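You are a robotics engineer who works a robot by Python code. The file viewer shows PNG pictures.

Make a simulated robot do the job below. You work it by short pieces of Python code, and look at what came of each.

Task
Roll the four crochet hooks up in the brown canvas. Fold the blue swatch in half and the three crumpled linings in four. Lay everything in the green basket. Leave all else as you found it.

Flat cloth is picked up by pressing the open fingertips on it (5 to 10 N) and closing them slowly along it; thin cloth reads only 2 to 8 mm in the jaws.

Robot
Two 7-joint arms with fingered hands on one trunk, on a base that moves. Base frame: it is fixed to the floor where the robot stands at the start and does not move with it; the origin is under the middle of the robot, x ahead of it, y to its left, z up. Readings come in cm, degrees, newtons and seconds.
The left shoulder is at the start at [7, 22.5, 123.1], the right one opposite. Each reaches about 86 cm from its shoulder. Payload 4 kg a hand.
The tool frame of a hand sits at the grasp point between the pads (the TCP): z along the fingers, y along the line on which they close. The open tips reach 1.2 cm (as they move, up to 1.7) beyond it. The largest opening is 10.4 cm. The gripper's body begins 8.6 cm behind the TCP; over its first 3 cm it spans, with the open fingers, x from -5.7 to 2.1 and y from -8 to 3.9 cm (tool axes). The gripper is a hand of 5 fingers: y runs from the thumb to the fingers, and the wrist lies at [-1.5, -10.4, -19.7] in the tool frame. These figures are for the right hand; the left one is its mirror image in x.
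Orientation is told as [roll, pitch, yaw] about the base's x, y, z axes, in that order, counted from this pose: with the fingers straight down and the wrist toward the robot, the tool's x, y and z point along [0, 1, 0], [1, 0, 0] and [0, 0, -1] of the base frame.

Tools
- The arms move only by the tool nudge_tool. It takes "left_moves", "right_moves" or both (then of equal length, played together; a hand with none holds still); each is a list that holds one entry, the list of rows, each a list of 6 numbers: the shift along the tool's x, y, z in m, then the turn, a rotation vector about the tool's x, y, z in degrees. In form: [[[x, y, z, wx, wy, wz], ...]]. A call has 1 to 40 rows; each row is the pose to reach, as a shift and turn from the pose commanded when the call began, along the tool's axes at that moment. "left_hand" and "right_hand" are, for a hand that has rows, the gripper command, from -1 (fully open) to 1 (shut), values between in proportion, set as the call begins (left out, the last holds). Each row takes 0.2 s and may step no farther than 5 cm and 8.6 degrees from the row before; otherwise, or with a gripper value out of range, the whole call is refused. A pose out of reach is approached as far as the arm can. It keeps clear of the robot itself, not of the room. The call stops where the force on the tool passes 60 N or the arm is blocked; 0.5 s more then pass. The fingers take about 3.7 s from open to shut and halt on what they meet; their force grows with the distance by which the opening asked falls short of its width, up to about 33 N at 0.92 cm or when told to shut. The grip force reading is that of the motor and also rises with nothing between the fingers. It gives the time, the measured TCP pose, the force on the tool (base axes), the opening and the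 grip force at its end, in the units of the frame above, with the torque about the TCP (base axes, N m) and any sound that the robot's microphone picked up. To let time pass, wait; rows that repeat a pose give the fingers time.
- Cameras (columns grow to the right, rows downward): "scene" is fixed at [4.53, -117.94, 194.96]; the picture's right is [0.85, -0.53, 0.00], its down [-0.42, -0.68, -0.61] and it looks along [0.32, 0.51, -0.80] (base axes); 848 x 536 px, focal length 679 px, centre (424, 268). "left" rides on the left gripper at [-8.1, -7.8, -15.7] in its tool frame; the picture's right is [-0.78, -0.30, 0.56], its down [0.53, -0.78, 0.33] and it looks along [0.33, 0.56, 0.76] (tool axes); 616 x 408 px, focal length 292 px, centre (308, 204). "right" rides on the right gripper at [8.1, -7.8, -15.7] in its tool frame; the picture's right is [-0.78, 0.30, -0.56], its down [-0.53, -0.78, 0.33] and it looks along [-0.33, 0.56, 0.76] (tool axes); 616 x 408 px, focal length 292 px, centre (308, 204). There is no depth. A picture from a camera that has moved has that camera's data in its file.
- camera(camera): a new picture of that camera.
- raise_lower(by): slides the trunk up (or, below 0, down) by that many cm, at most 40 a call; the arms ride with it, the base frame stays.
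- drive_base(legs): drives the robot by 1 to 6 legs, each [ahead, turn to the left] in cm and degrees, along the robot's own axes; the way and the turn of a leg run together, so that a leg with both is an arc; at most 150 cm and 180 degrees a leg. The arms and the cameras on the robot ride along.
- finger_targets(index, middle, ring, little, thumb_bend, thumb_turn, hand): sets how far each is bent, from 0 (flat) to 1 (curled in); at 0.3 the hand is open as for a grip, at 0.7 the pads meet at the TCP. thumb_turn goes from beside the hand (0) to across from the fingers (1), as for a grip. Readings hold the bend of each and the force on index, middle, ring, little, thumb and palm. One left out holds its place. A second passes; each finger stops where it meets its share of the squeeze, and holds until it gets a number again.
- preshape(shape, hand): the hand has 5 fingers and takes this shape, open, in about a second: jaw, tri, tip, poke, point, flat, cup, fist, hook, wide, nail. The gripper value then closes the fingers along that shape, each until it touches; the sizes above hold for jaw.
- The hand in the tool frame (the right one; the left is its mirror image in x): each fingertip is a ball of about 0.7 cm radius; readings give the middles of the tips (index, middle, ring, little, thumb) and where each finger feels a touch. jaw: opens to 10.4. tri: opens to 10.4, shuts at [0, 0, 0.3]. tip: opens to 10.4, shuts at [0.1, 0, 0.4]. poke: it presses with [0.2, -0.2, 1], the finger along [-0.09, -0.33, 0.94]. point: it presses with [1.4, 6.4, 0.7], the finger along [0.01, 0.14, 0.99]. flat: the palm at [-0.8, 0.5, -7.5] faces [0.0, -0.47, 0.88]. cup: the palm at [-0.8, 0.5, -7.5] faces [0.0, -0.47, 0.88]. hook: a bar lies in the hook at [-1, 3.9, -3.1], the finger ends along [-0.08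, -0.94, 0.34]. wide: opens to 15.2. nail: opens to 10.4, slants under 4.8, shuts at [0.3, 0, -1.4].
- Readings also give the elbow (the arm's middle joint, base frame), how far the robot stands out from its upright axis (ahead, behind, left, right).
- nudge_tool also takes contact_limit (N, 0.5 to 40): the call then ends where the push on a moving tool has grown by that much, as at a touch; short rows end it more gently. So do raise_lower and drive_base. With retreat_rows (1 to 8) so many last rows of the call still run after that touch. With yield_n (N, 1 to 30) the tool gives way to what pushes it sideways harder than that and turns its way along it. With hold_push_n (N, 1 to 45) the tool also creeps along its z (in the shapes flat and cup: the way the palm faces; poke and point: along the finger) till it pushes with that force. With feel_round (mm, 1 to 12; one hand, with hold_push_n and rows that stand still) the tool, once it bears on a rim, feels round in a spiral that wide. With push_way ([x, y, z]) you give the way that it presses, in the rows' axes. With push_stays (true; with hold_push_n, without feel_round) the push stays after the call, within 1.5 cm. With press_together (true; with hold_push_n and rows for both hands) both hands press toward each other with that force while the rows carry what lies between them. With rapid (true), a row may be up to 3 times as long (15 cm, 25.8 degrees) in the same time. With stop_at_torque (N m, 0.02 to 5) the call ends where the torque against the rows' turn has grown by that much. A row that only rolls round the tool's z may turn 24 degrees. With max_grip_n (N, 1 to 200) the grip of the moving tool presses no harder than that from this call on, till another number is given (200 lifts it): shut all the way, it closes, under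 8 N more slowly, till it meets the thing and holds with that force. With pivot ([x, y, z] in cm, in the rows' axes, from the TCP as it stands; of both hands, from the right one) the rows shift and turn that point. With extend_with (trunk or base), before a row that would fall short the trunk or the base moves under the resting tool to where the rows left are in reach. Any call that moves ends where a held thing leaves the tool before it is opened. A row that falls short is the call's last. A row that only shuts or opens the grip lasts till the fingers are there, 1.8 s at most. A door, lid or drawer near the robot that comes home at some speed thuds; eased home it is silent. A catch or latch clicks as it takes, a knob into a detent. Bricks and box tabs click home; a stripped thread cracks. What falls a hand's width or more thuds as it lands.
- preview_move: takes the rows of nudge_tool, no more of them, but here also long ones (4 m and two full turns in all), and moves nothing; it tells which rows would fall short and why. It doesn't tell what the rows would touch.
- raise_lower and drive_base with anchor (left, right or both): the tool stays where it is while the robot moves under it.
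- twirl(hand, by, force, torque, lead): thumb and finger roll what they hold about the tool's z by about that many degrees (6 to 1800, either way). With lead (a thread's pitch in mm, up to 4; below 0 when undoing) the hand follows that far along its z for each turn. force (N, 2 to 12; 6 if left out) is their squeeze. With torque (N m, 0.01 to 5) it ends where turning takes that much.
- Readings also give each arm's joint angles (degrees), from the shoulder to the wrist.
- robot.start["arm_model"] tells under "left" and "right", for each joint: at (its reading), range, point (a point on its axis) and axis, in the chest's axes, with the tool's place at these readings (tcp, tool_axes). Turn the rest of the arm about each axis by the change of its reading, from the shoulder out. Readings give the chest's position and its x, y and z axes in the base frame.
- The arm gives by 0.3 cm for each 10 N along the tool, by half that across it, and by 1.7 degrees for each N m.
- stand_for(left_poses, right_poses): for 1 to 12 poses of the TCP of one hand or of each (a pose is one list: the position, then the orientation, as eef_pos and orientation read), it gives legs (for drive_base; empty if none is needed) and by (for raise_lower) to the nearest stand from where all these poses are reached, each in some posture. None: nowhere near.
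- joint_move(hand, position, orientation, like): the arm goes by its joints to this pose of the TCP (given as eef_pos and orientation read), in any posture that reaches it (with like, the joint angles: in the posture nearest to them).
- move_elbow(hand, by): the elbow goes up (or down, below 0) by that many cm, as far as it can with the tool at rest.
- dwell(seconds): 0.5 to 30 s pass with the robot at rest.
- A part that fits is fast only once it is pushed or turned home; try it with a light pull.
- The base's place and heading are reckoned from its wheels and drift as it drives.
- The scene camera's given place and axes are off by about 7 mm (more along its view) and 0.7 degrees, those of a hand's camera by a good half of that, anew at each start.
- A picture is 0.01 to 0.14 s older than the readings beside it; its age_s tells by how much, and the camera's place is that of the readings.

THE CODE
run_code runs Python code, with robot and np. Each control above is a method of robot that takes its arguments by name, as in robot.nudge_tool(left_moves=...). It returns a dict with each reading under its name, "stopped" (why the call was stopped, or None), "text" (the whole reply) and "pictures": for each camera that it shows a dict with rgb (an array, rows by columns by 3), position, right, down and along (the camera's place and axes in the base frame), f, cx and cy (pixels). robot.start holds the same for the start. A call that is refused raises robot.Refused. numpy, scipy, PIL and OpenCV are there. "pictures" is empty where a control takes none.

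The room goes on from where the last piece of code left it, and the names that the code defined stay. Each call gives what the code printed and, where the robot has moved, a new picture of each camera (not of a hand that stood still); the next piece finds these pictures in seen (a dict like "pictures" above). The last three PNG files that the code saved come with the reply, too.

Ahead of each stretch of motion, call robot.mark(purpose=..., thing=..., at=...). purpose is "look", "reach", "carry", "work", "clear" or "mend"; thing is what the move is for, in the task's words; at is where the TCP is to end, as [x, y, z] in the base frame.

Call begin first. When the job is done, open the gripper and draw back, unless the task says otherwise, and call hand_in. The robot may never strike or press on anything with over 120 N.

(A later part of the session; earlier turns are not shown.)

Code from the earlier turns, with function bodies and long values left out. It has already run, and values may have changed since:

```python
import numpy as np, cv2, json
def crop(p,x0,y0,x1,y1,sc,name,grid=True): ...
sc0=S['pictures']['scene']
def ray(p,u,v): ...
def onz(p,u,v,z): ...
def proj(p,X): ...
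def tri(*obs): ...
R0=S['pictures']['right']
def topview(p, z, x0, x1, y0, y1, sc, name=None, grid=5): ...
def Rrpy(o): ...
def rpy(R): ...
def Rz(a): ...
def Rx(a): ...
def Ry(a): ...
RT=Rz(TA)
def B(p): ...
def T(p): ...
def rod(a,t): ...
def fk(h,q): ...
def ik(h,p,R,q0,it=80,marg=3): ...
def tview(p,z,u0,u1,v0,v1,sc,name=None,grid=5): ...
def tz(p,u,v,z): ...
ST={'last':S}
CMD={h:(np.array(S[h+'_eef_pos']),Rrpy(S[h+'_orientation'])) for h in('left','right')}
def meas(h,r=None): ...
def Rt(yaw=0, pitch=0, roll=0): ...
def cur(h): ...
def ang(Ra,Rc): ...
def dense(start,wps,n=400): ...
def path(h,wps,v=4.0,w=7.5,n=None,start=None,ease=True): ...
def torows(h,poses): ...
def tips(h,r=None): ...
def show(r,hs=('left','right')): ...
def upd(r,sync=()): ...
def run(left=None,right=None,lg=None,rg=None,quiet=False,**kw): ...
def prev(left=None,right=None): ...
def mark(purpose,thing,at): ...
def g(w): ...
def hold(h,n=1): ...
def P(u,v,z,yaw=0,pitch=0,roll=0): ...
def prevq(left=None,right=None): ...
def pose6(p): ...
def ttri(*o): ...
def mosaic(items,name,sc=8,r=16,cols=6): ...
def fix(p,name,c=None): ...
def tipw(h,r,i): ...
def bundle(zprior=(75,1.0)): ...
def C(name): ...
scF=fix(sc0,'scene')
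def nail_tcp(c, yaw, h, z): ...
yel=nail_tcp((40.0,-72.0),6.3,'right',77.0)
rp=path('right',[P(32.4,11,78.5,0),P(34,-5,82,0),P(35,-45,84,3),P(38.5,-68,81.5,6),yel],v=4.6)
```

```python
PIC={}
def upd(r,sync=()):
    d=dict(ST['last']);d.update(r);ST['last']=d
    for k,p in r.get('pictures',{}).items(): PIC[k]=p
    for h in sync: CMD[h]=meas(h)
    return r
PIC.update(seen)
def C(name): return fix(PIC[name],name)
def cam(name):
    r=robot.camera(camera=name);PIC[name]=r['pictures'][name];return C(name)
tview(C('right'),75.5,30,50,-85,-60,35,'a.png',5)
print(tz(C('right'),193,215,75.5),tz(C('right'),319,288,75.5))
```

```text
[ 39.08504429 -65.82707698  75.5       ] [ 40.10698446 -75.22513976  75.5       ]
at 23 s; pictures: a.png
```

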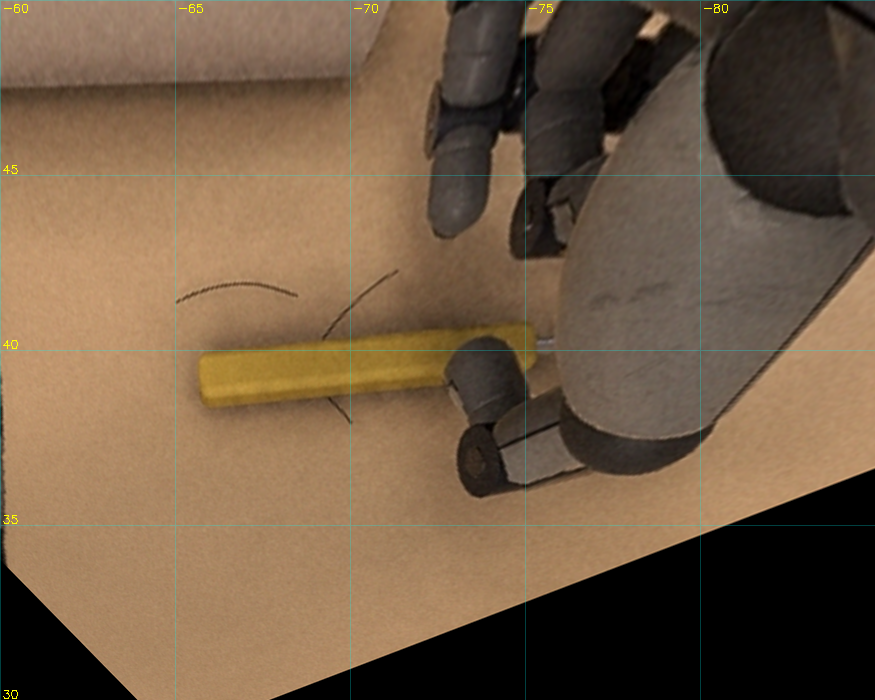

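```python
def trunk(by,**kw):
    z0=ST['last']['chest position'][2]
    r=upd(robot.raise_lower(by=by,**kw));dz=r['chest position'][2]-z0
    for h in CMD:
        if kw.get('anchor') in(h,'both'):continue
        CMD[h]=(CMD[h][0]+[0,0,dz],CMD[h][1])
        if np.linalg.norm(CMD[h][0]-meas(h)[0])>0.4:CMD[h]=meas(h)
    return r
r=trunk(-2.2);show(r,('right',))
yel=nail_tcp((39.8,-71.7),6.2,'right',74.15)
r=run(right=[yel]*4,hold_push_n=5)
if max(r['right_finger forces'][0],r['right_finger forces'][4])>0.4:
    r=run(right=hold('right',2),rg=1,hold_push_n=4,max_grip_n=6)
```

```text
t 23.7 stopped: None
  right uvz [ 40.17 -72.31  74.85] rpy(table) [-0.   0.1  6.3] F [ 0.5 -0.8  0.4] w 2.64 gf 0.0 ff [0.1, 0.1, 0.1, 0.0, 0.1, 0.0]
    idx [ 42.16 -71.86  76.19] thb [ 38.09 -72.34  76.32] mid [ 39.9 -73.2  79.5] q [50.0, 51.6, -63.1, 14.6, 130.6, -52.9, -81.6] elb [ 15. -51. 107.]
t 25.0 stopped: None
  right uvz [ 40.01 -72.    74.26] rpy(table) [-0.  -0.1  6.2] F [-0.1 -1.3  7.2] w 2.68 gf 0.0 ff [4.2, 0.1, 0.0, 0.1, 2.2, 0.1]
    idx [ 42.   -71.55  75.6 ] thb [ 37.93 -72.02  75.73] mid [ 39.7 -72.9  78.9] q [48.7, 51.6, -62.2, 15.4, 130.9, -52.1, -81.9] elb [ 15. -51. 107.]
  | right_touch: [[0.51, 1.63, -0.7], -, -, -, [0.18, -2.21, -0.67]] | right joints allow a turn about the tool's z of: [20.0, 0.0]
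t 27.1 stopped: None
  right uvz [ 39.99 -71.98  74.3 ] rpy(table) [-0.  -0.1  6.2] F [ 1.6 -0.5  4.5] w 0.92 gf 6.0 ff [8.0, 0.0, 0.1, 0.0, 4.9, 0.0]
    idx [ 41.03 -71.46  75.65] thb [ 38.49 -71.78  75.8 ] mid [ 39.7 -72.8  79.8] q [48.3, 52.3, -62.3, 16.9, 130.8, -51.6, -81.2] elb [ 14. -51. 107.]
  | right_touch: [[0.44, 0.96, -1.0], -, -, -, [0.22, -0.79, -1.44]] | right joints allow a turn about the tool's z of: [20.0, 0.0]
at 27 s; pictures: scene, right, left
```

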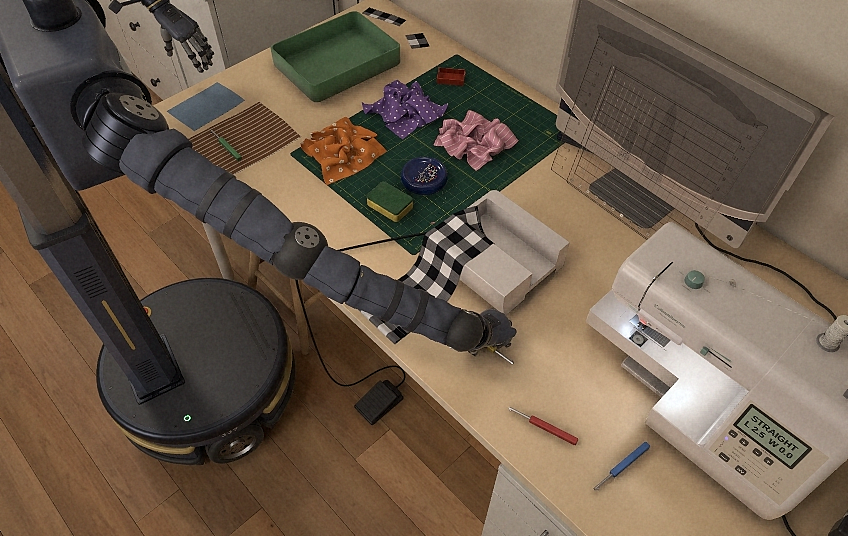

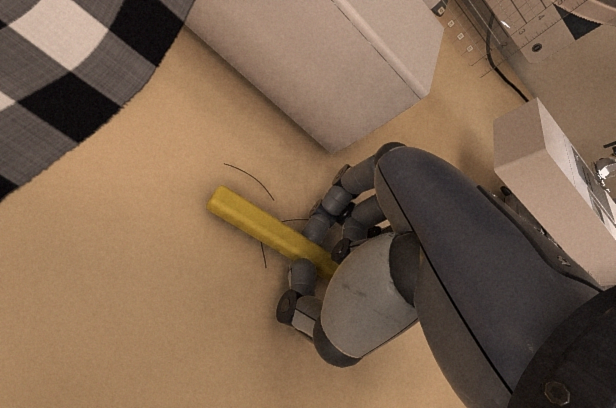

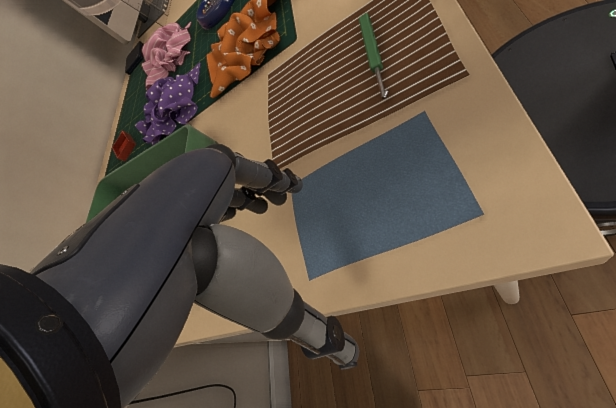

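```python
print('green',[tz(C('left'),u,v,75.7).round(2) for u,v in[(363,15),(376,68),(384,95)]])
p0,R0c=cur('right')
lift=[(p0+[-0.1*k,0.1*k,0.8*k],R0c) for k in(1,2,3)]
tgt=nail_tcp((33.65,12.6),0,'right',76.6)
rp=lift+path('right',[P(37,-64,81.5,5),P(34.5,-45,83,3),P(34,0,81,0),tgt],start=lift[-1],v=4.4)
a=robot.preview_move(right_moves=[torows('right',rp+[nail_tcp((33.65,12.6),0,'right',75.6)])])['text'];print(a)
if 'every row' in a:
    mark('carry','yellow crochet hook',tgt[0]-[0,0,1]);r=run(right=rp)
    cam('left');tview(C('right'),75.6,22,42,0,25,35,'a.png',5)
```

```text
green [array([32.59,  2.07, 75.7 ]), array([32.84, 12.84, 75.7 ]), array([32.8 , 17.52, 75.7 ])]
every row is in reach
right fingertips at the last pose, as now bent (base frame): [[31.7, 19.1, 76.8], [30.5, 17.6, 81.0], [30.6, 15.9, 81.8], [30.7, 14.8, 82.3], [29.3, 18.5, 76.9]]
t 32.5 stopped: None
  right uvz [33.7  12.36 76.41] rpy(table) [-0.2  0.   0.3] F [ 0.7 -1.6  1.5] w 0.86 gf 5.7 ff [4.8, 0.0, 0.0, 0.0, 4.7, 0.0]
    idx [34.74 12.84 77.84] thb [32.23 12.71 77.91] mid [33.5 11.6 82.3] q [30.8, -8.4, -91.4, 92.9, -5.6, -94.7, 81.1] elb [ 20. -20.  93.]
  | right_touch: [[0.26, 0.43, -1.2], -, -, -, [0.28, -0.81, -1.41]] | right joints allow a turn about the tool's z of: [0.0, -160.0]
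at 33 s; pictures: scene, right, a.png
```

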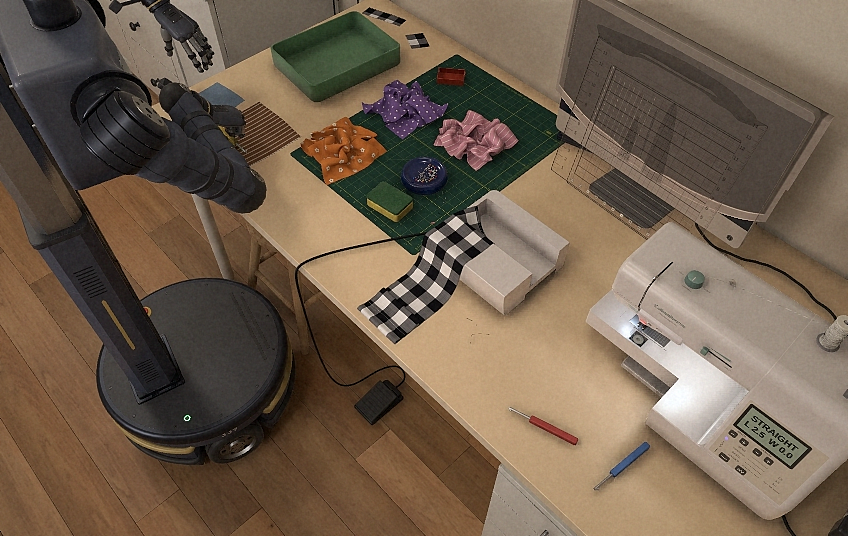

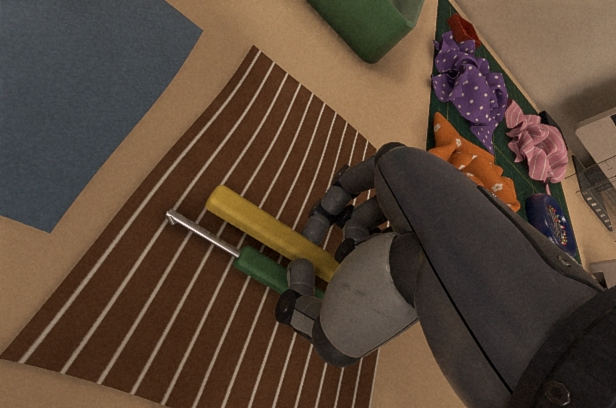

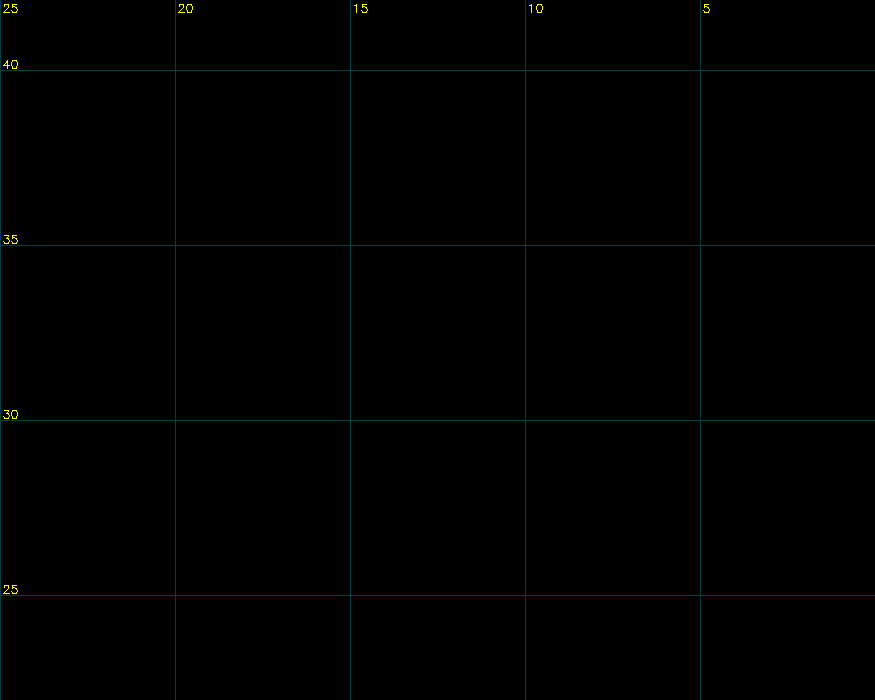

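```python
def C(name): return fix(seen[name],name)
def cam(name): return fix(robot.camera(camera=name)['pictures'][name],name)
Lc=cam('left');Rc=C('right')
print('green',[tz(Rc,u,v,75.7).round(2) for u,v in[(169,213),(239,255)]])
print('yellow',[tz(Rc,u,v,77.55).round(2) for u,v in[(213,197),(290,244)]])
tview(Rc,75.7,22,42,0,25,30,'a.png',5);crop(Lc,300,0,480,140,6,'b.png')
```

```text
green [array([32.46, 19.96, 75.7 ]), array([32.35, 15.61, 75.7 ])]
yellow [array([33.66, 18.66, 77.55]), array([33.71, 13.71, 77.55])]
at 33 s; pictures: a.png, b.png
```

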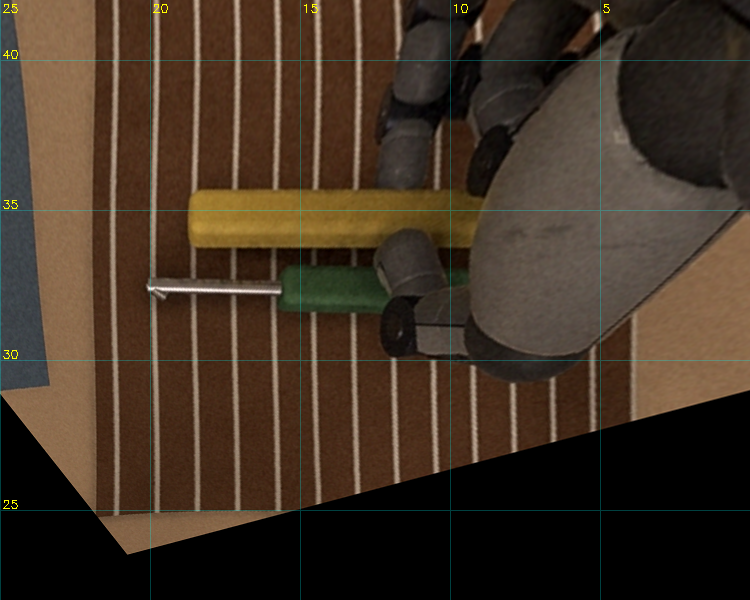

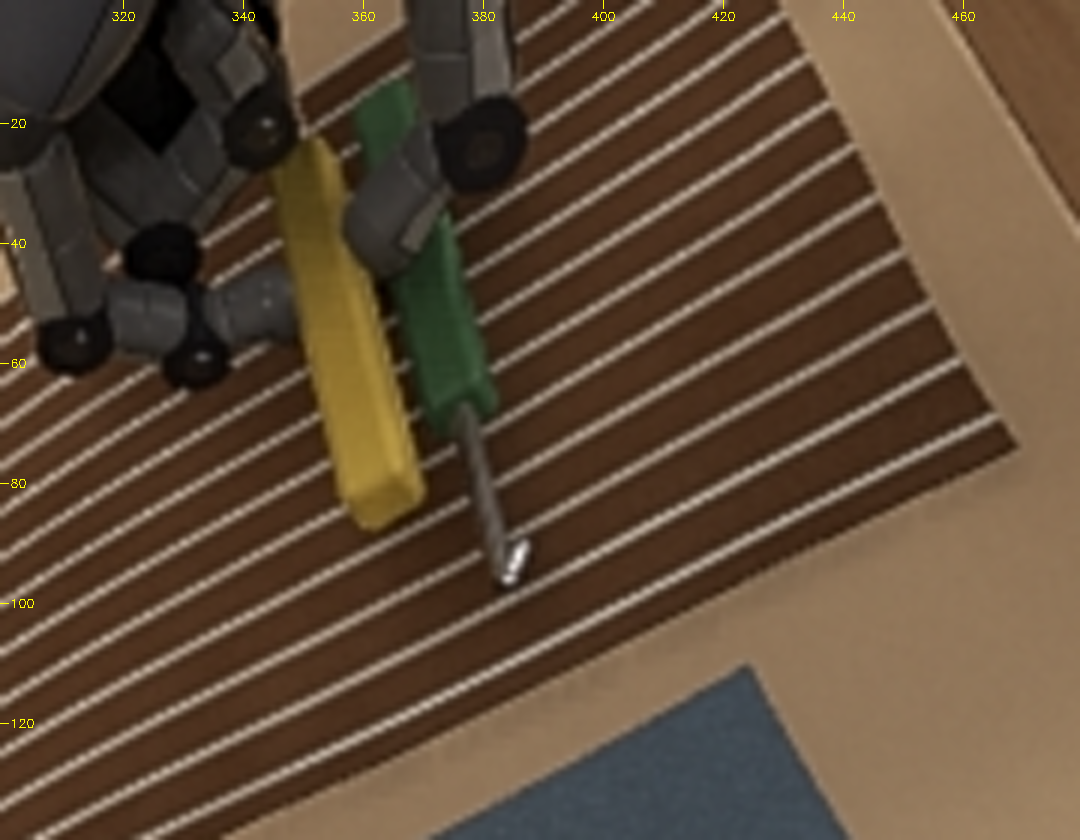

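```python
r=run(right=path('right',[P(33.9,12.3,75.65,0)],v=1.0),quiet=True)
mark('clear','yellow crochet hook',T([42,-22,88]))
r=run(right=hold('right',1),rg=g(2.0))
lp=path('left',[P(*T([44,31,90]),-66)],n=16)
rp=path('right',[P(34,11,79.5,0),P(36,-6,84,6),P(*T([42,-22,88]),24)],n=16)
r=run(left=lp,right=rp,rg=g(2.7))
```

```text
t 34.7 stopped: None
  right uvz [33.85 12.35 75.49] rpy(table) [ 0.   0.1 -0.1] F [0.4 0.  2.8] w 2.16 gf 0.0 ff [0.0, 0.0, 0.0, 0.0, 2.1, 0.1]
    idx [35.51 12.81 76.83] thb [31.84 12.68 77.06] mid [33.7 11.5 81.4] q [30.2, -8.3, -91.5, 91.4, -6.1, -93.3, 81.7] elb [ 20. -20.  93.]
  | right_touch: [-, -, -, -, [0.06, -2.12, -0.78]] | right joints allow a turn about the tool's z of: [0.0, -150.0]
t 38.4 stopped: None
  left uvz [49.13 22.05 90.07] rpy(table) [  0.    0.1 -65.9] F [-0.4  0.7  0. ] w 10.36 gf 0.1 ff [0.0, 0.1, 0.0, 0.1, 0.0, 0.0]
    idx [50.94 16.53 89.75] thb [46.73 27.45 89.86] mid [52.5 17.2 89.7] q [94.3, 81.1, -115.4, 113.4, 103.1, -37.3, -34.4] elb [ 24.  51. 121.]
  right uvz [ 36.98 -29.61  87.84] rpy(table) [ 0.1 -0.2 24. ] F [0.6 0.4 0.6] w 2.68 gf 0.1 ff [0.0, 0.0, 0.1, 0.0, 0.0, 0.1]
    idx [ 38.67 -28.5   89.27] thb [ 34.9  -30.35  89.4 ] mid [ 37.  -30.5  92.5] q [45.9, 73.1, -69.9, 129.3, 49.0, -46.5, 29.1] elb [  5. -56. 113.]
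  | left joints allow a turn about the tool's z of: [170.0, -160.0] | right joints allow a turn about the tool's z of: [120.0, -210.0]
at 38 s; pictures: scene, right, left
```

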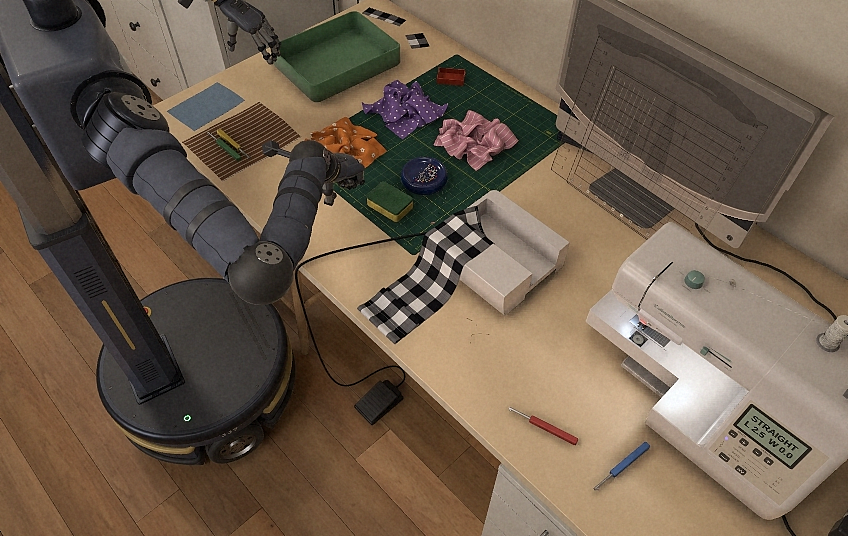

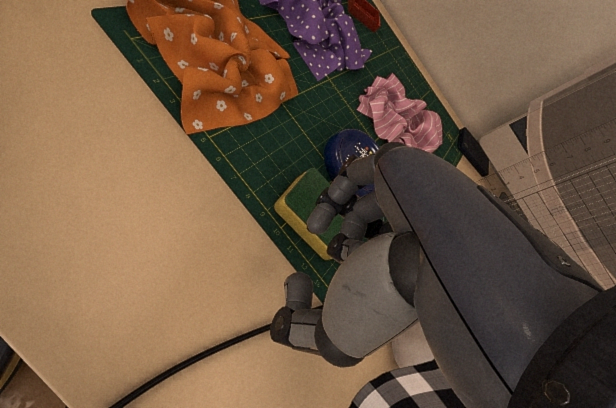

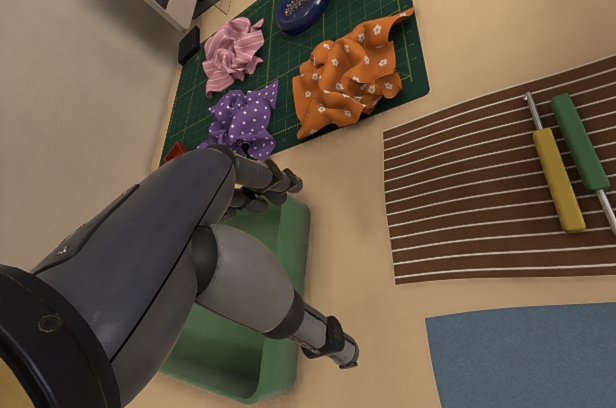

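```python
R5=C('right');L5=C('left');S5=C('scene')
tview(L5,75.7,22,52,0,25,25,'a.png',5)
RT0=Rz(11.0);OFF=np.zeros(3)
def B(p): return RT@np.array(p,float)+OFF
def T(p): return (np.array(p,float)-OFF)@RT
def Tv(d): return np.array(d,float)@RT
def totab(p,name):
    """calibrated camera in the table frame"""
    q=fix(p,name);f,fv=(T,Tv) if name!='scene' else ((lambda x:np.array(x)@RT0),)*2
    q['position']=f(q['position'])
    for k in('right','down','along'):q[k]=fv(q[k])
    return q
R5=totab(seen['right'],'right');L5=totab(seen['left'],'left');S5=totab(seen['scene'],'scene');S0=totab(sc0,'scene')
def C(name): return totab(seen[name],name)
def cam(name): return totab(robot.camera(camera=name)['pictures'][name],name)
tview=topview; tz=onz; ttri=tri
def show(r,hs=('left','right')):
    print('t',r['t'],'stopped:',r['stopped'],'chest z',r['chest position'][2])
    for h in hs:
        if h+'_eef_pos' not in r: continue
        p,R=meas(h,r);tp=tips(h,r)
        print(' ',h,'uvz',T(p).round(2),'rpy',rpy(RT.T@R).round(1),'F',Tv(r[h+'_ft_force']).round(1),'w',r[h+'_width'],'gf',r[h+'_gripper_force'],'ff',r[h+'_finger forces'])
        print('    idx',tp[0].round(2),'thb',tp[4].round(2),'mid',tp[1].round(1),'q',np.round(r[h+'_joint angles']).astype(int).tolist(),'elb',T(r[h+'_elbow']).round(0))
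    known=('t:','left_','right_','trunk travel','robot x','stands out','chest ','left joints allow','right joints allow')
    ex=[l for l in r['text'].split('\n') if not l.startswith(known) or 'touch' in l]
    if ex: print('  |',' | '.join(ex))
def basepose():
    x,y,a=ST['last']['robot x, y, heading'];return T([x,y,0])[:2].round(2),round(a-np.degrees(np.arctan2(RT[1,0],RT[0,0])),2)
def drive(legs,**kw):
    r=upd(robot.drive_base(legs=legs,**kw),sync=('left','right'));show(r);print('base',basepose());return r
mark('reach','blue and red crochet hooks',[45,-74,90])
r=drive([[0,-85.5],[64.4,0],[0,51.4]])
```

```text
t 44.5 stopped: stopped in leg 2: the robot was blocked (base on something outside, left, 0.07 m up); the commanded pose is now the measured one chest z 120.84
  left uvz [ 27.   -46.48  90.  ] rpy [ 0.000e+00 -1.000e-01 -1.501e+02] F [0.4 0.4 1. ] w 10.36 gf 0.0 ff [0.0, 0.0, 0.0, 0.1, 0.1, 0.0]
    idx [ 21.69 -48.84  89.7 ] thb [ 32.13 -43.55  89.77] mid [ 22.5 -50.3  89.6] q [94, 81, -115, 114, 103, -37, -35] elb [ 53. -19. 121.]
  right uvz [-25.62 -39.86  87.74] rpy [  0.1  -0.1 -60.1] F [ 0.9 -0.2  1.7] w 2.68 gf 0.0 ff [0.0, 0.0, 0.0, 0.0, 0.0, 0.1]
    idx [-24.34 -41.43  89.16] thb [-26.57 -37.87  89.31] mid [-26.5 -40.   92.4] q [46, 73, -70, 129, 49, -47, 29] elb [-55. -11. 113.]
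  | stops so far: 1 | stopped in leg 2: the robot was blocked (base on something outside, left, 0.07 m up); the commanded pose is now the measured one
base (array([-0.05, -0.02]), np.float64(-95.1))
at 44 s; pictures: scene, right, left, a.png
```

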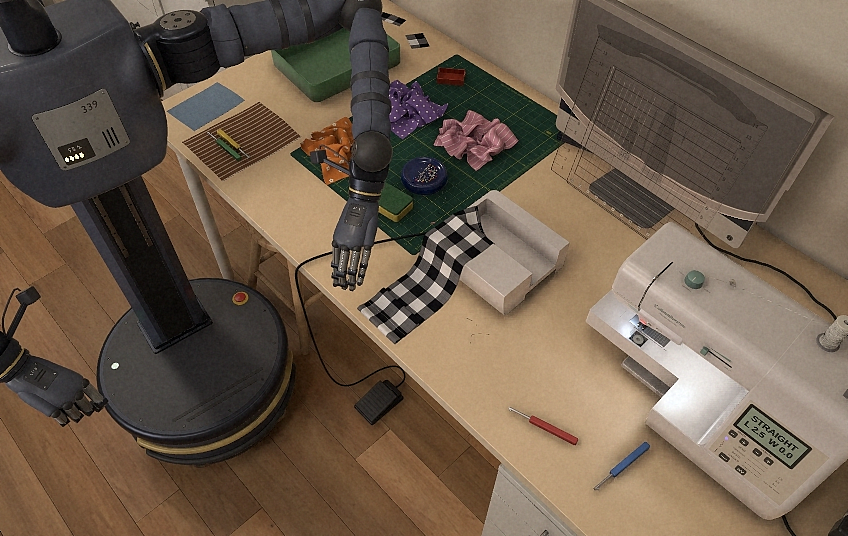

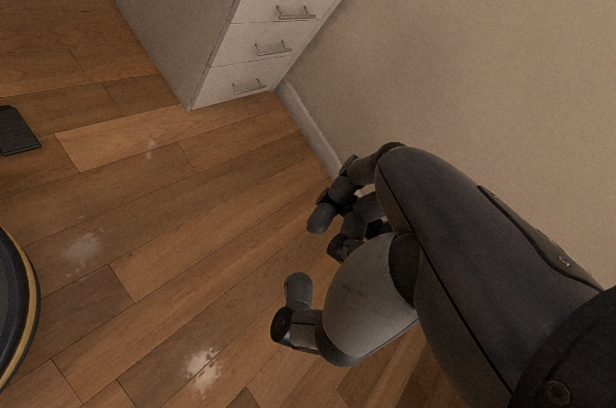

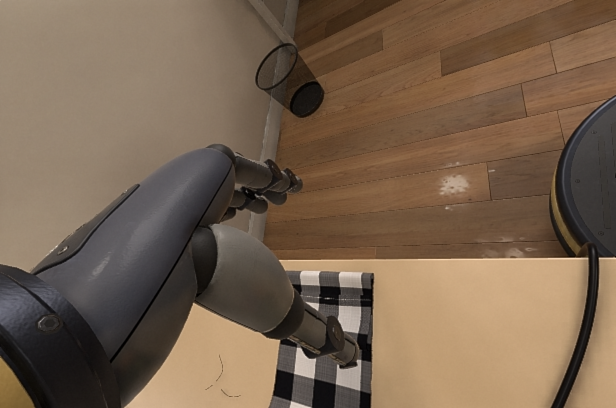

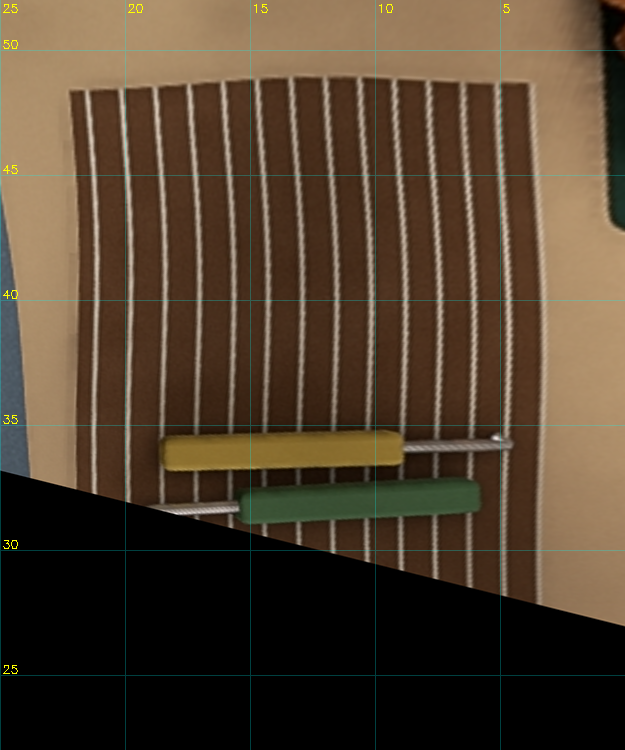

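```python
Sc=C('scene')
crop(Sc,200,220,420,440,5,'a.png');crop(S5,200,220,420,440,5,'b.png')
topview(Sc,0,-40,60,-70,50,10,'c.png',10)
print(ST['last']['text'])
```

```text
t: 44.5
left_eef_pos: [35.37, -40.47, 90.0]
left_orientation: [0.0, -0.1, -139.1]
left_ft_force: [0.3, 0.5, 1.0]
left_ft_torque: [-0.08, -0.01, 0.13]
left_width: 10.36
left_gripper_force: 0.0
left_shape: jaw
left_bend: [0.3, 0.3, 0.3, 0.3, 0.3, 0.97]
left_finger forces: [0.0, 0.0, 0.0, 0.1, 0.1, 0.0]
left_fingertips: [[-0.6, 5.78, 0.31], [1.12, 5.8, 0.4], [2.77, 5.99, 0.02], [4.29, 5.7, -1.92], [0.02, -5.91, 0.22]]
left_joint angles: [94.0, 81.3, -115.3, 113.5, 103.3, -37.1, -34.9]
left_elbow: [56.0, -8.0, 120.5]
right_eef_pos: [-17.54, -44.02, 87.74]
right_orientation: [0.1, -0.1, -49.1]
right_ft_force: [0.9, 0.0, 1.7]
right_ft_torque: [0.08, 0.32, -0.04]
right_width: 2.68
right_gripper_force: 0.0
right_shape: nail
right_bend: [0.71, 0.93, 0.95, 0.96, 0.5, 1.0]
right_finger forces: [0.0, 0.0, 0.0, 0.0, 0.0, 0.1]
right_fingertips: [[0.33, 2.0, -1.42], [-0.87, -0.3, -4.64], [-2.53, -0.68, -5.48], [-3.61, -0.85, -6.14], [0.17, -2.2, -1.57]]
right_joint angles: [45.8, 72.9, -69.9, 129.2, 49.0, -46.6, 29.1]
right_elbow: [-51.6, -21.1, 113.4]
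trunk travel left (down, up): [-70.3, 23.7]
robot x, y, heading: [-0.05, -0.03, -84.1]
stands out: [52.0, 27.0, 62.0, 61.0]
chest position: [0.03, 0.03, 120.84]
chest axes: [[0.1032, -0.9947, -0.0008], [0.9947, 0.1032, 0.0], [0.0001, -0.0008, 1.0]]
stops so far: 1
stopped in leg 2: the robot was blocked (base on something outside, left, 0.07 m up); the commanded pose is now the measured one
at 44 s; pictures: a.png, b.png, c.png
```

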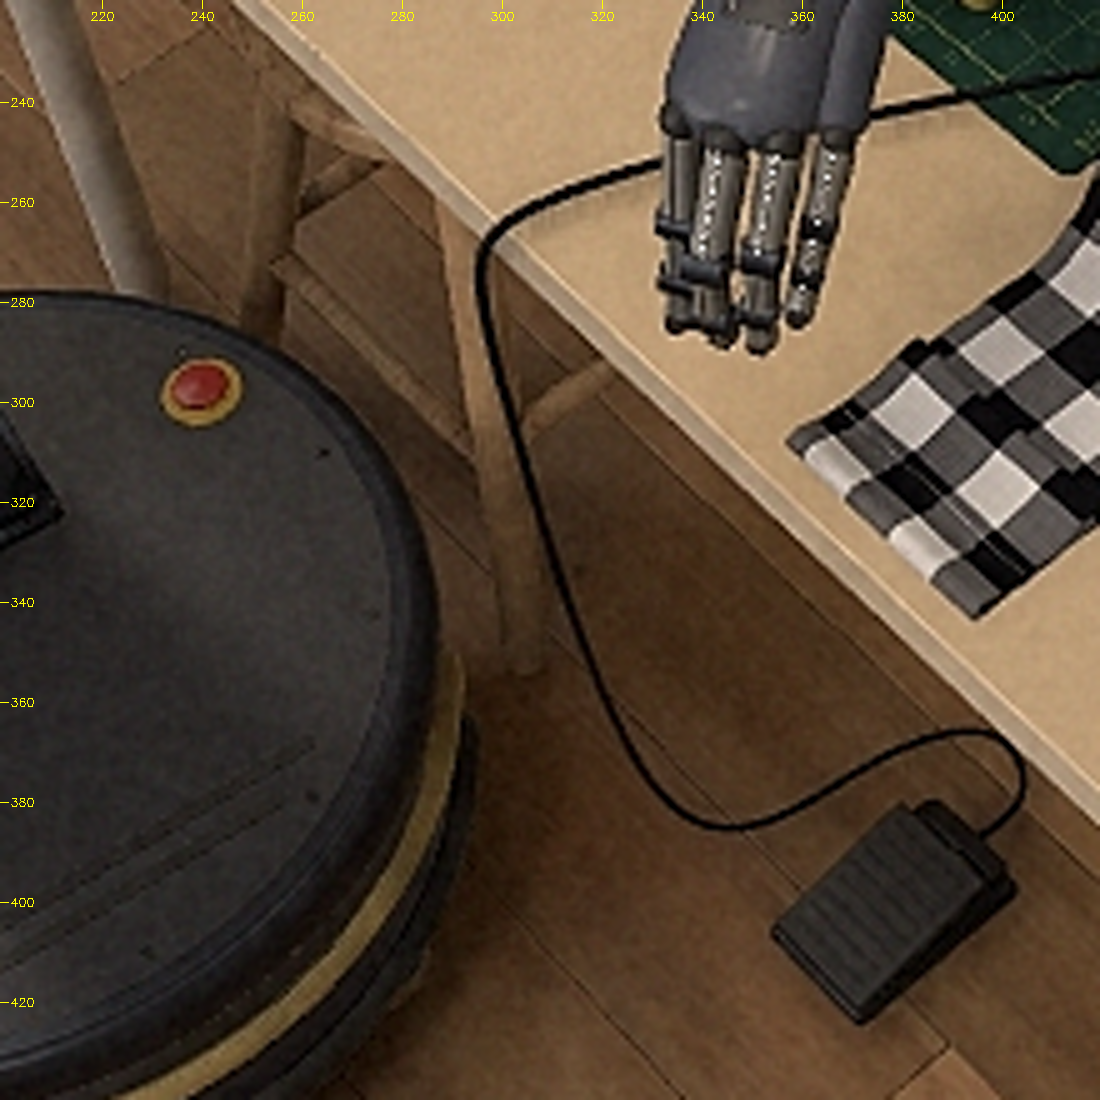

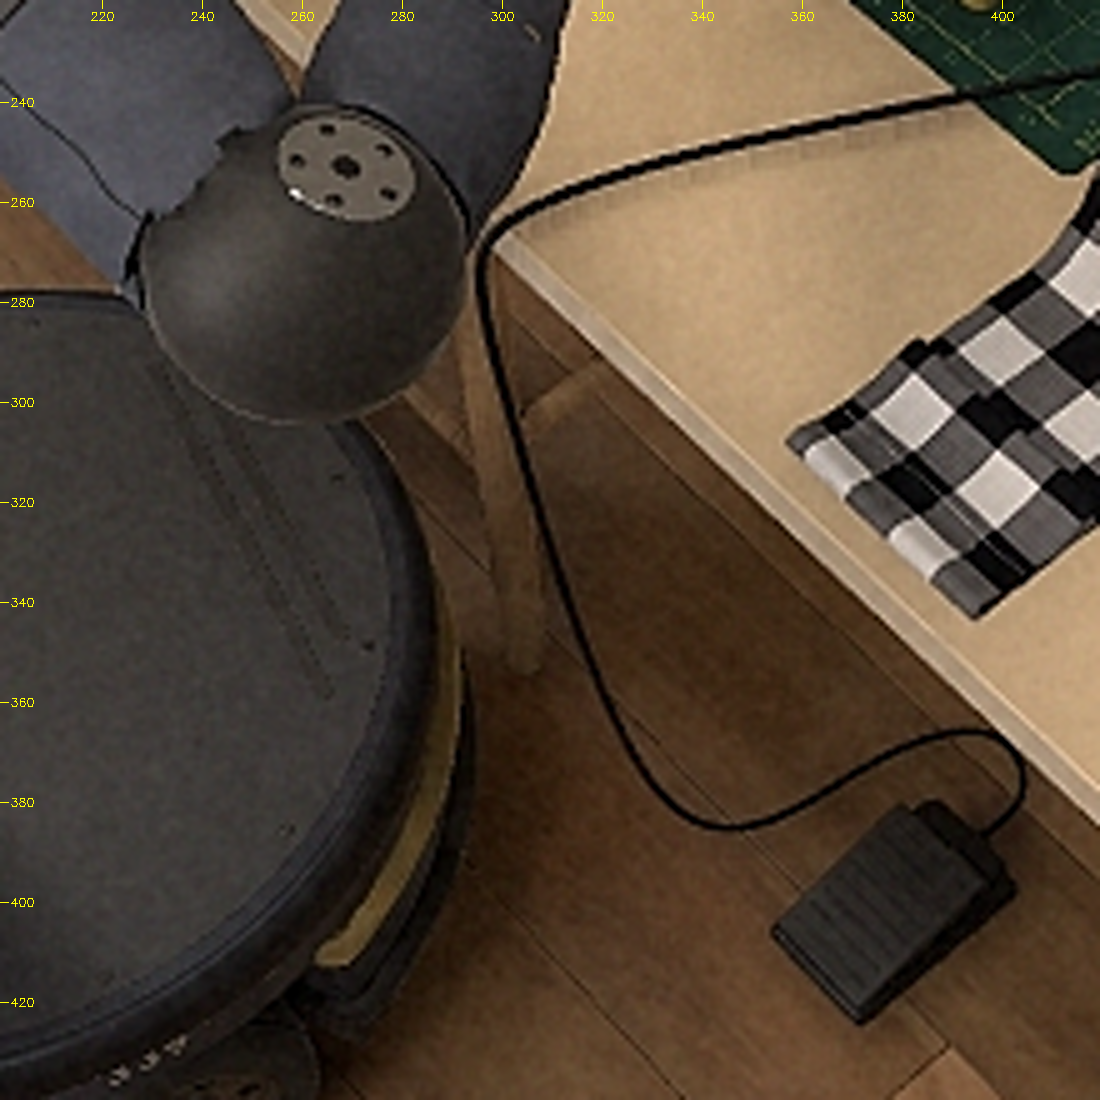

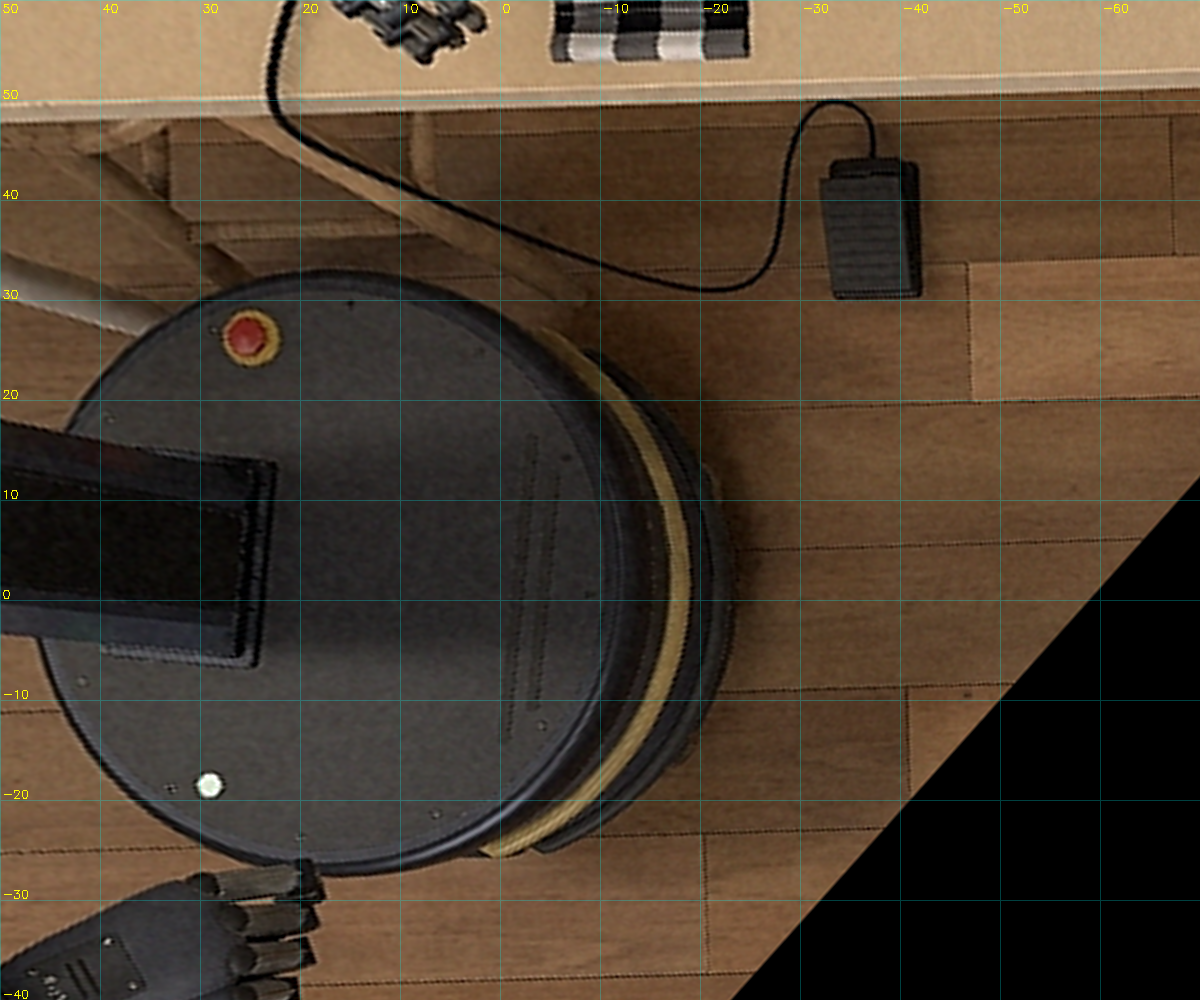

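```python
mark('mend','base path past the stool',[45,-74,90])
r=drive([[0,-28],[22,32],[43,0],[0,47]])
```

```text
t 54.4 stopped: None chest z 120.84
  left uvz [ 46.19 -71.5   89.99] rpy [  0.   -0.1 -99.4] F [ 1.2 -0.   0.7] w 10.36 gf 0.2 ff [0.1, 0.1, 0.0, 0.0, 0.0, 0.1]
    idx [ 44.65 -77.1   89.69] thb [ 47.17 -65.67  89.76] mid [ 46.3 -77.4  89.6] q [94, 81, -115, 114, 103, -37, -35] elb [ 41. -33. 120.]
  right uvz [   7.78 -108.1    87.75] rpy [ 0.1 -0.2 -9.4] F [-0.5 -0.5  0.4] w 2.68 gf 0.0 ff [0.0, 0.1, 0.0, 0.0, 0.0, 0.0]
    idx [   9.93 -108.06   89.18] thb [   5.63 -107.57   89.31] mid [   7.3 -108.9   92.4] q [46, 73, -70, 129, 49, -46, 29] elb [ -33. -112.  113.]
  | stops so far: 1
base (array([ -6.91, -62.86]), np.float64(-44.5))
at 54 s; pictures: scene, right, left
```

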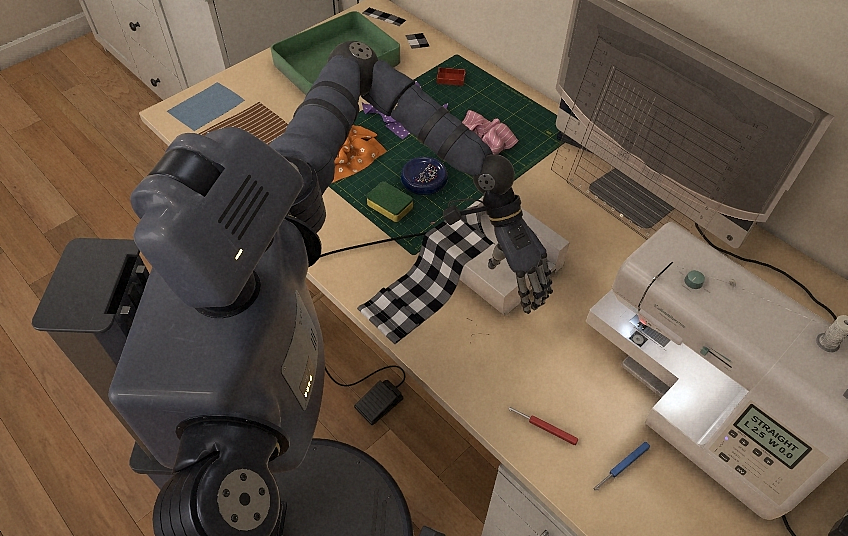

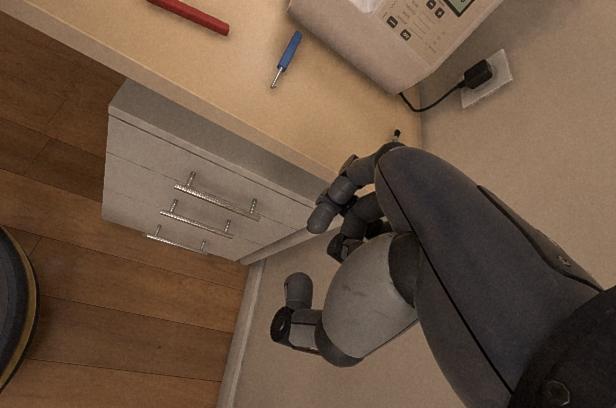

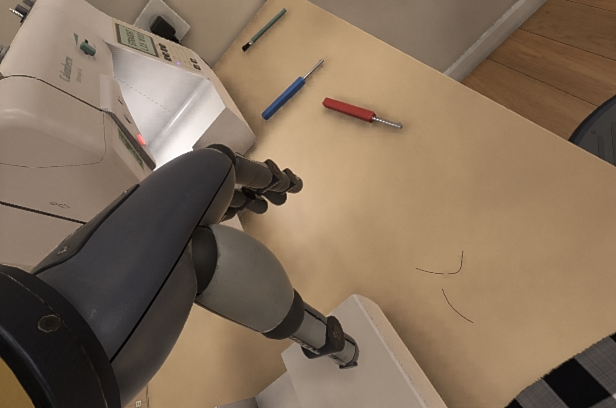

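```python
Lc=C('left');Rc=C('right')
crop(Lc,210,0,430,160,5,'a.png')
topview(Lc,75.5,20,65,-135,-75,18,'b.png',5)
topview(Rc,75.5,20,65,-135,-75,18,'c.png',5)
print('blue L',[onz(Lc,u,v,75.5).round(2) for u,v in[(264,117),(303,79),(323,61)]])
print('blue R',[onz(Rc,u,v,75.5).round(2) for u,v in[(299,32),(281,69),(272,87)]])
print('red L',[onz(Lc,u,v,75.5).round(2) for u,v in[(324,102),(374,118),(402,127)]])
print('red R',[onz(Rc,u,v,75.5).round(2) for u,v in[(228,30)]])
```

```text
blue L [array([  47.43, -107.3 ,   75.5 ]), array([  38.16, -106.55,   75.5 ]), array([  33.94, -105.91,   75.5 ])]
blue R [array([  48.78, -107.18,   75.5 ]), array([  38.36, -106.33,   75.5 ]), array([  34.1 , -105.95,   75.5 ])]
red L [array([ 38.32, -98.54,  75.5 ]), array([ 35.24, -89.22,  75.5 ]), array([ 33.87, -85.08,  75.5 ])]
red R [array([ 38.71, -98.07,  75.5 ])]
at 54 s; pictures: a.png, b.png, c.png
```

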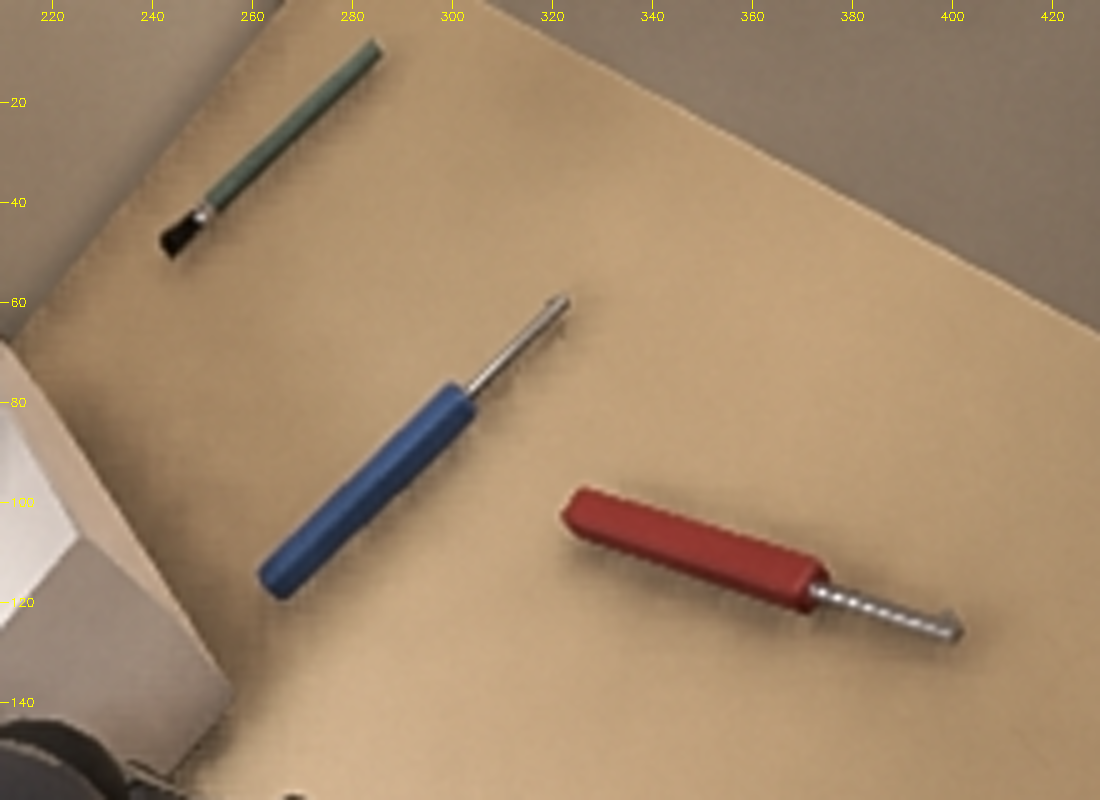

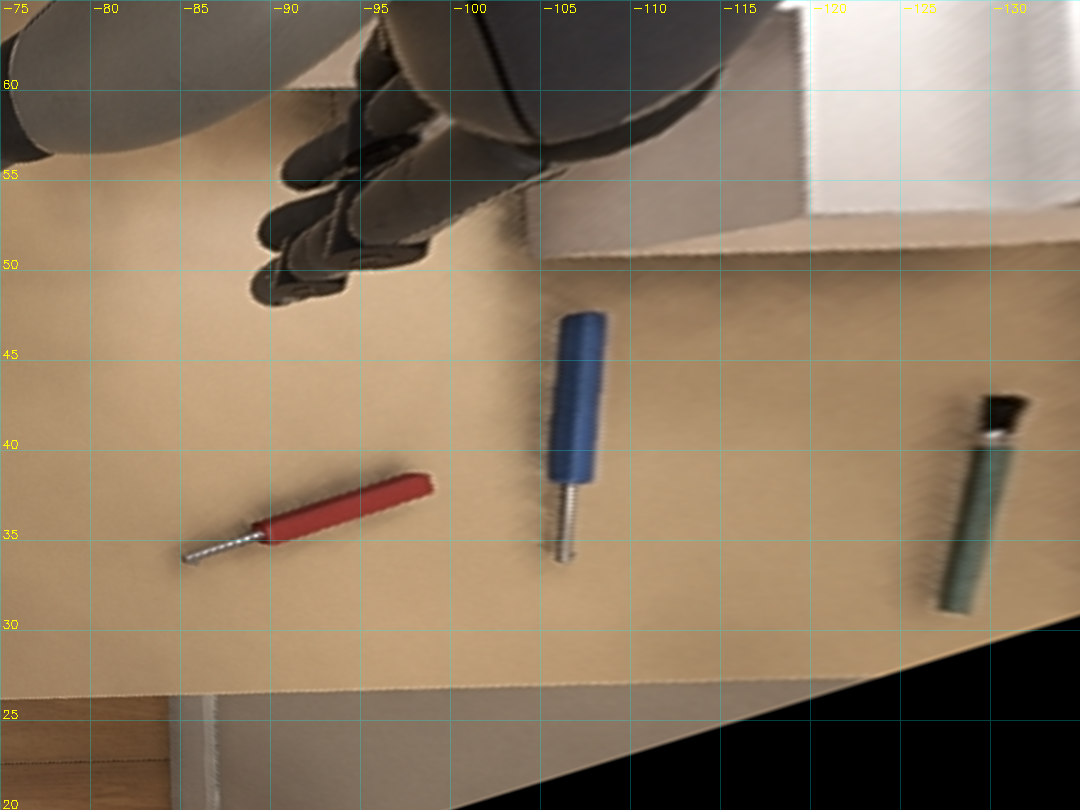

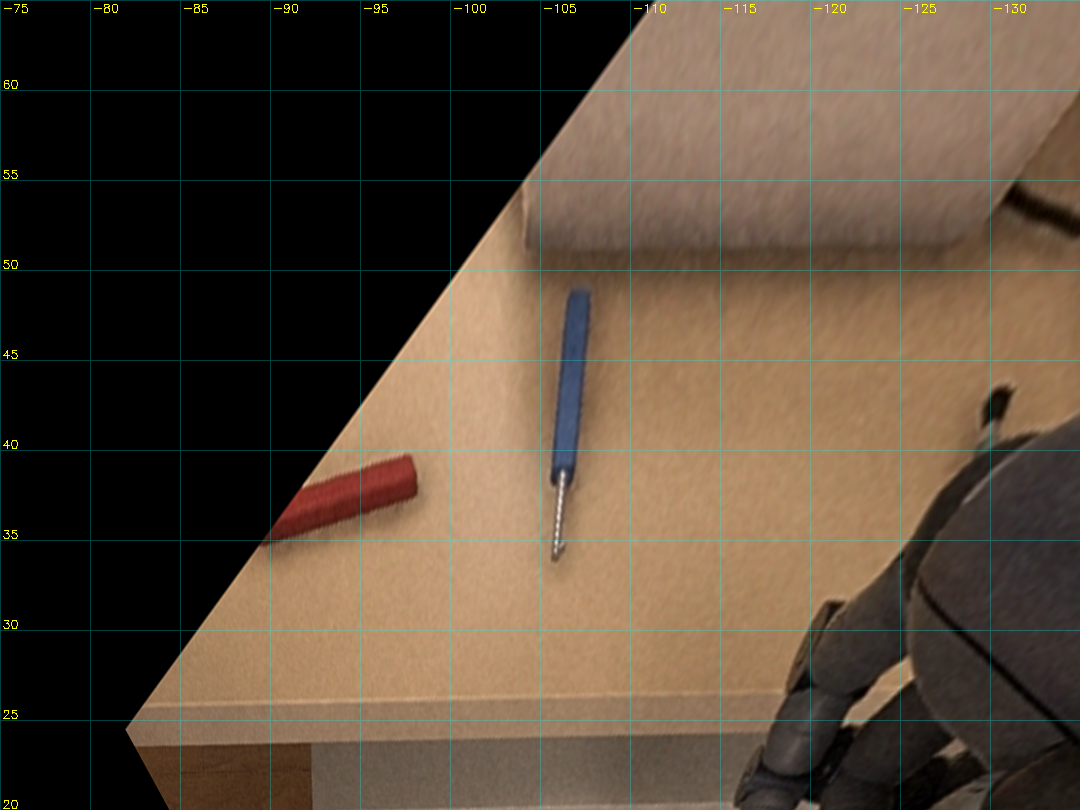

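```python
blu=nail_tcp((41.6,-106.72),-95.1,'left',77.0)
lp=path('left',[P(41.5,-92,85,-97),P(41.3,-104.5,80.5,-95.5),blu],v=3.6)
a=robot.preview_move(left_moves=[torows('left',lp+[nail_tcp((41.6,-106.72),-95.1,'left',74.1)])])['text'];print(a)
if 'every row' in a:
    mark('reach','blue crochet hook',blu[0]-[0,0,2.7])
    upd(robot.preshape(shape='nail',hand='left'))
    r=run(left=lp,lg=g(2.7))
    Lc=cam('left');topview(Lc,75.5,28,55,-120,-95,30,'a.png',5)
```

```text
every row is in reach
left fingertips at the last pose, as now bent (base frame): [[61.5, -102.7, 73.8], [63.2, -102.6, 73.7], [64.9, -102.5, 74.1], [66.4, -102.1, 76.0], [60.9, -91.0, 73.9]]
t 58.4 stopped: None chest z 120.62
  left uvz [  41.87 -106.82   77.01] rpy [  0.1   0.1 -95.3] F [-0.5  0.1  1.2] w 2.68 gf 0.1 ff [0.1, 0.0, 0.0, 0.1, 0.1, 0.1]
    idx [  41.5  -108.82   78.41] thb [  41.85 -104.74   78.5 ] mid [  42.8 -106.5   81.7] q [72, 14, -104, 53, 98, -29, -18] elb [ 40. -69. 110.]
  | stops so far: 1
at 58 s; pictures: scene, left, a.png
```

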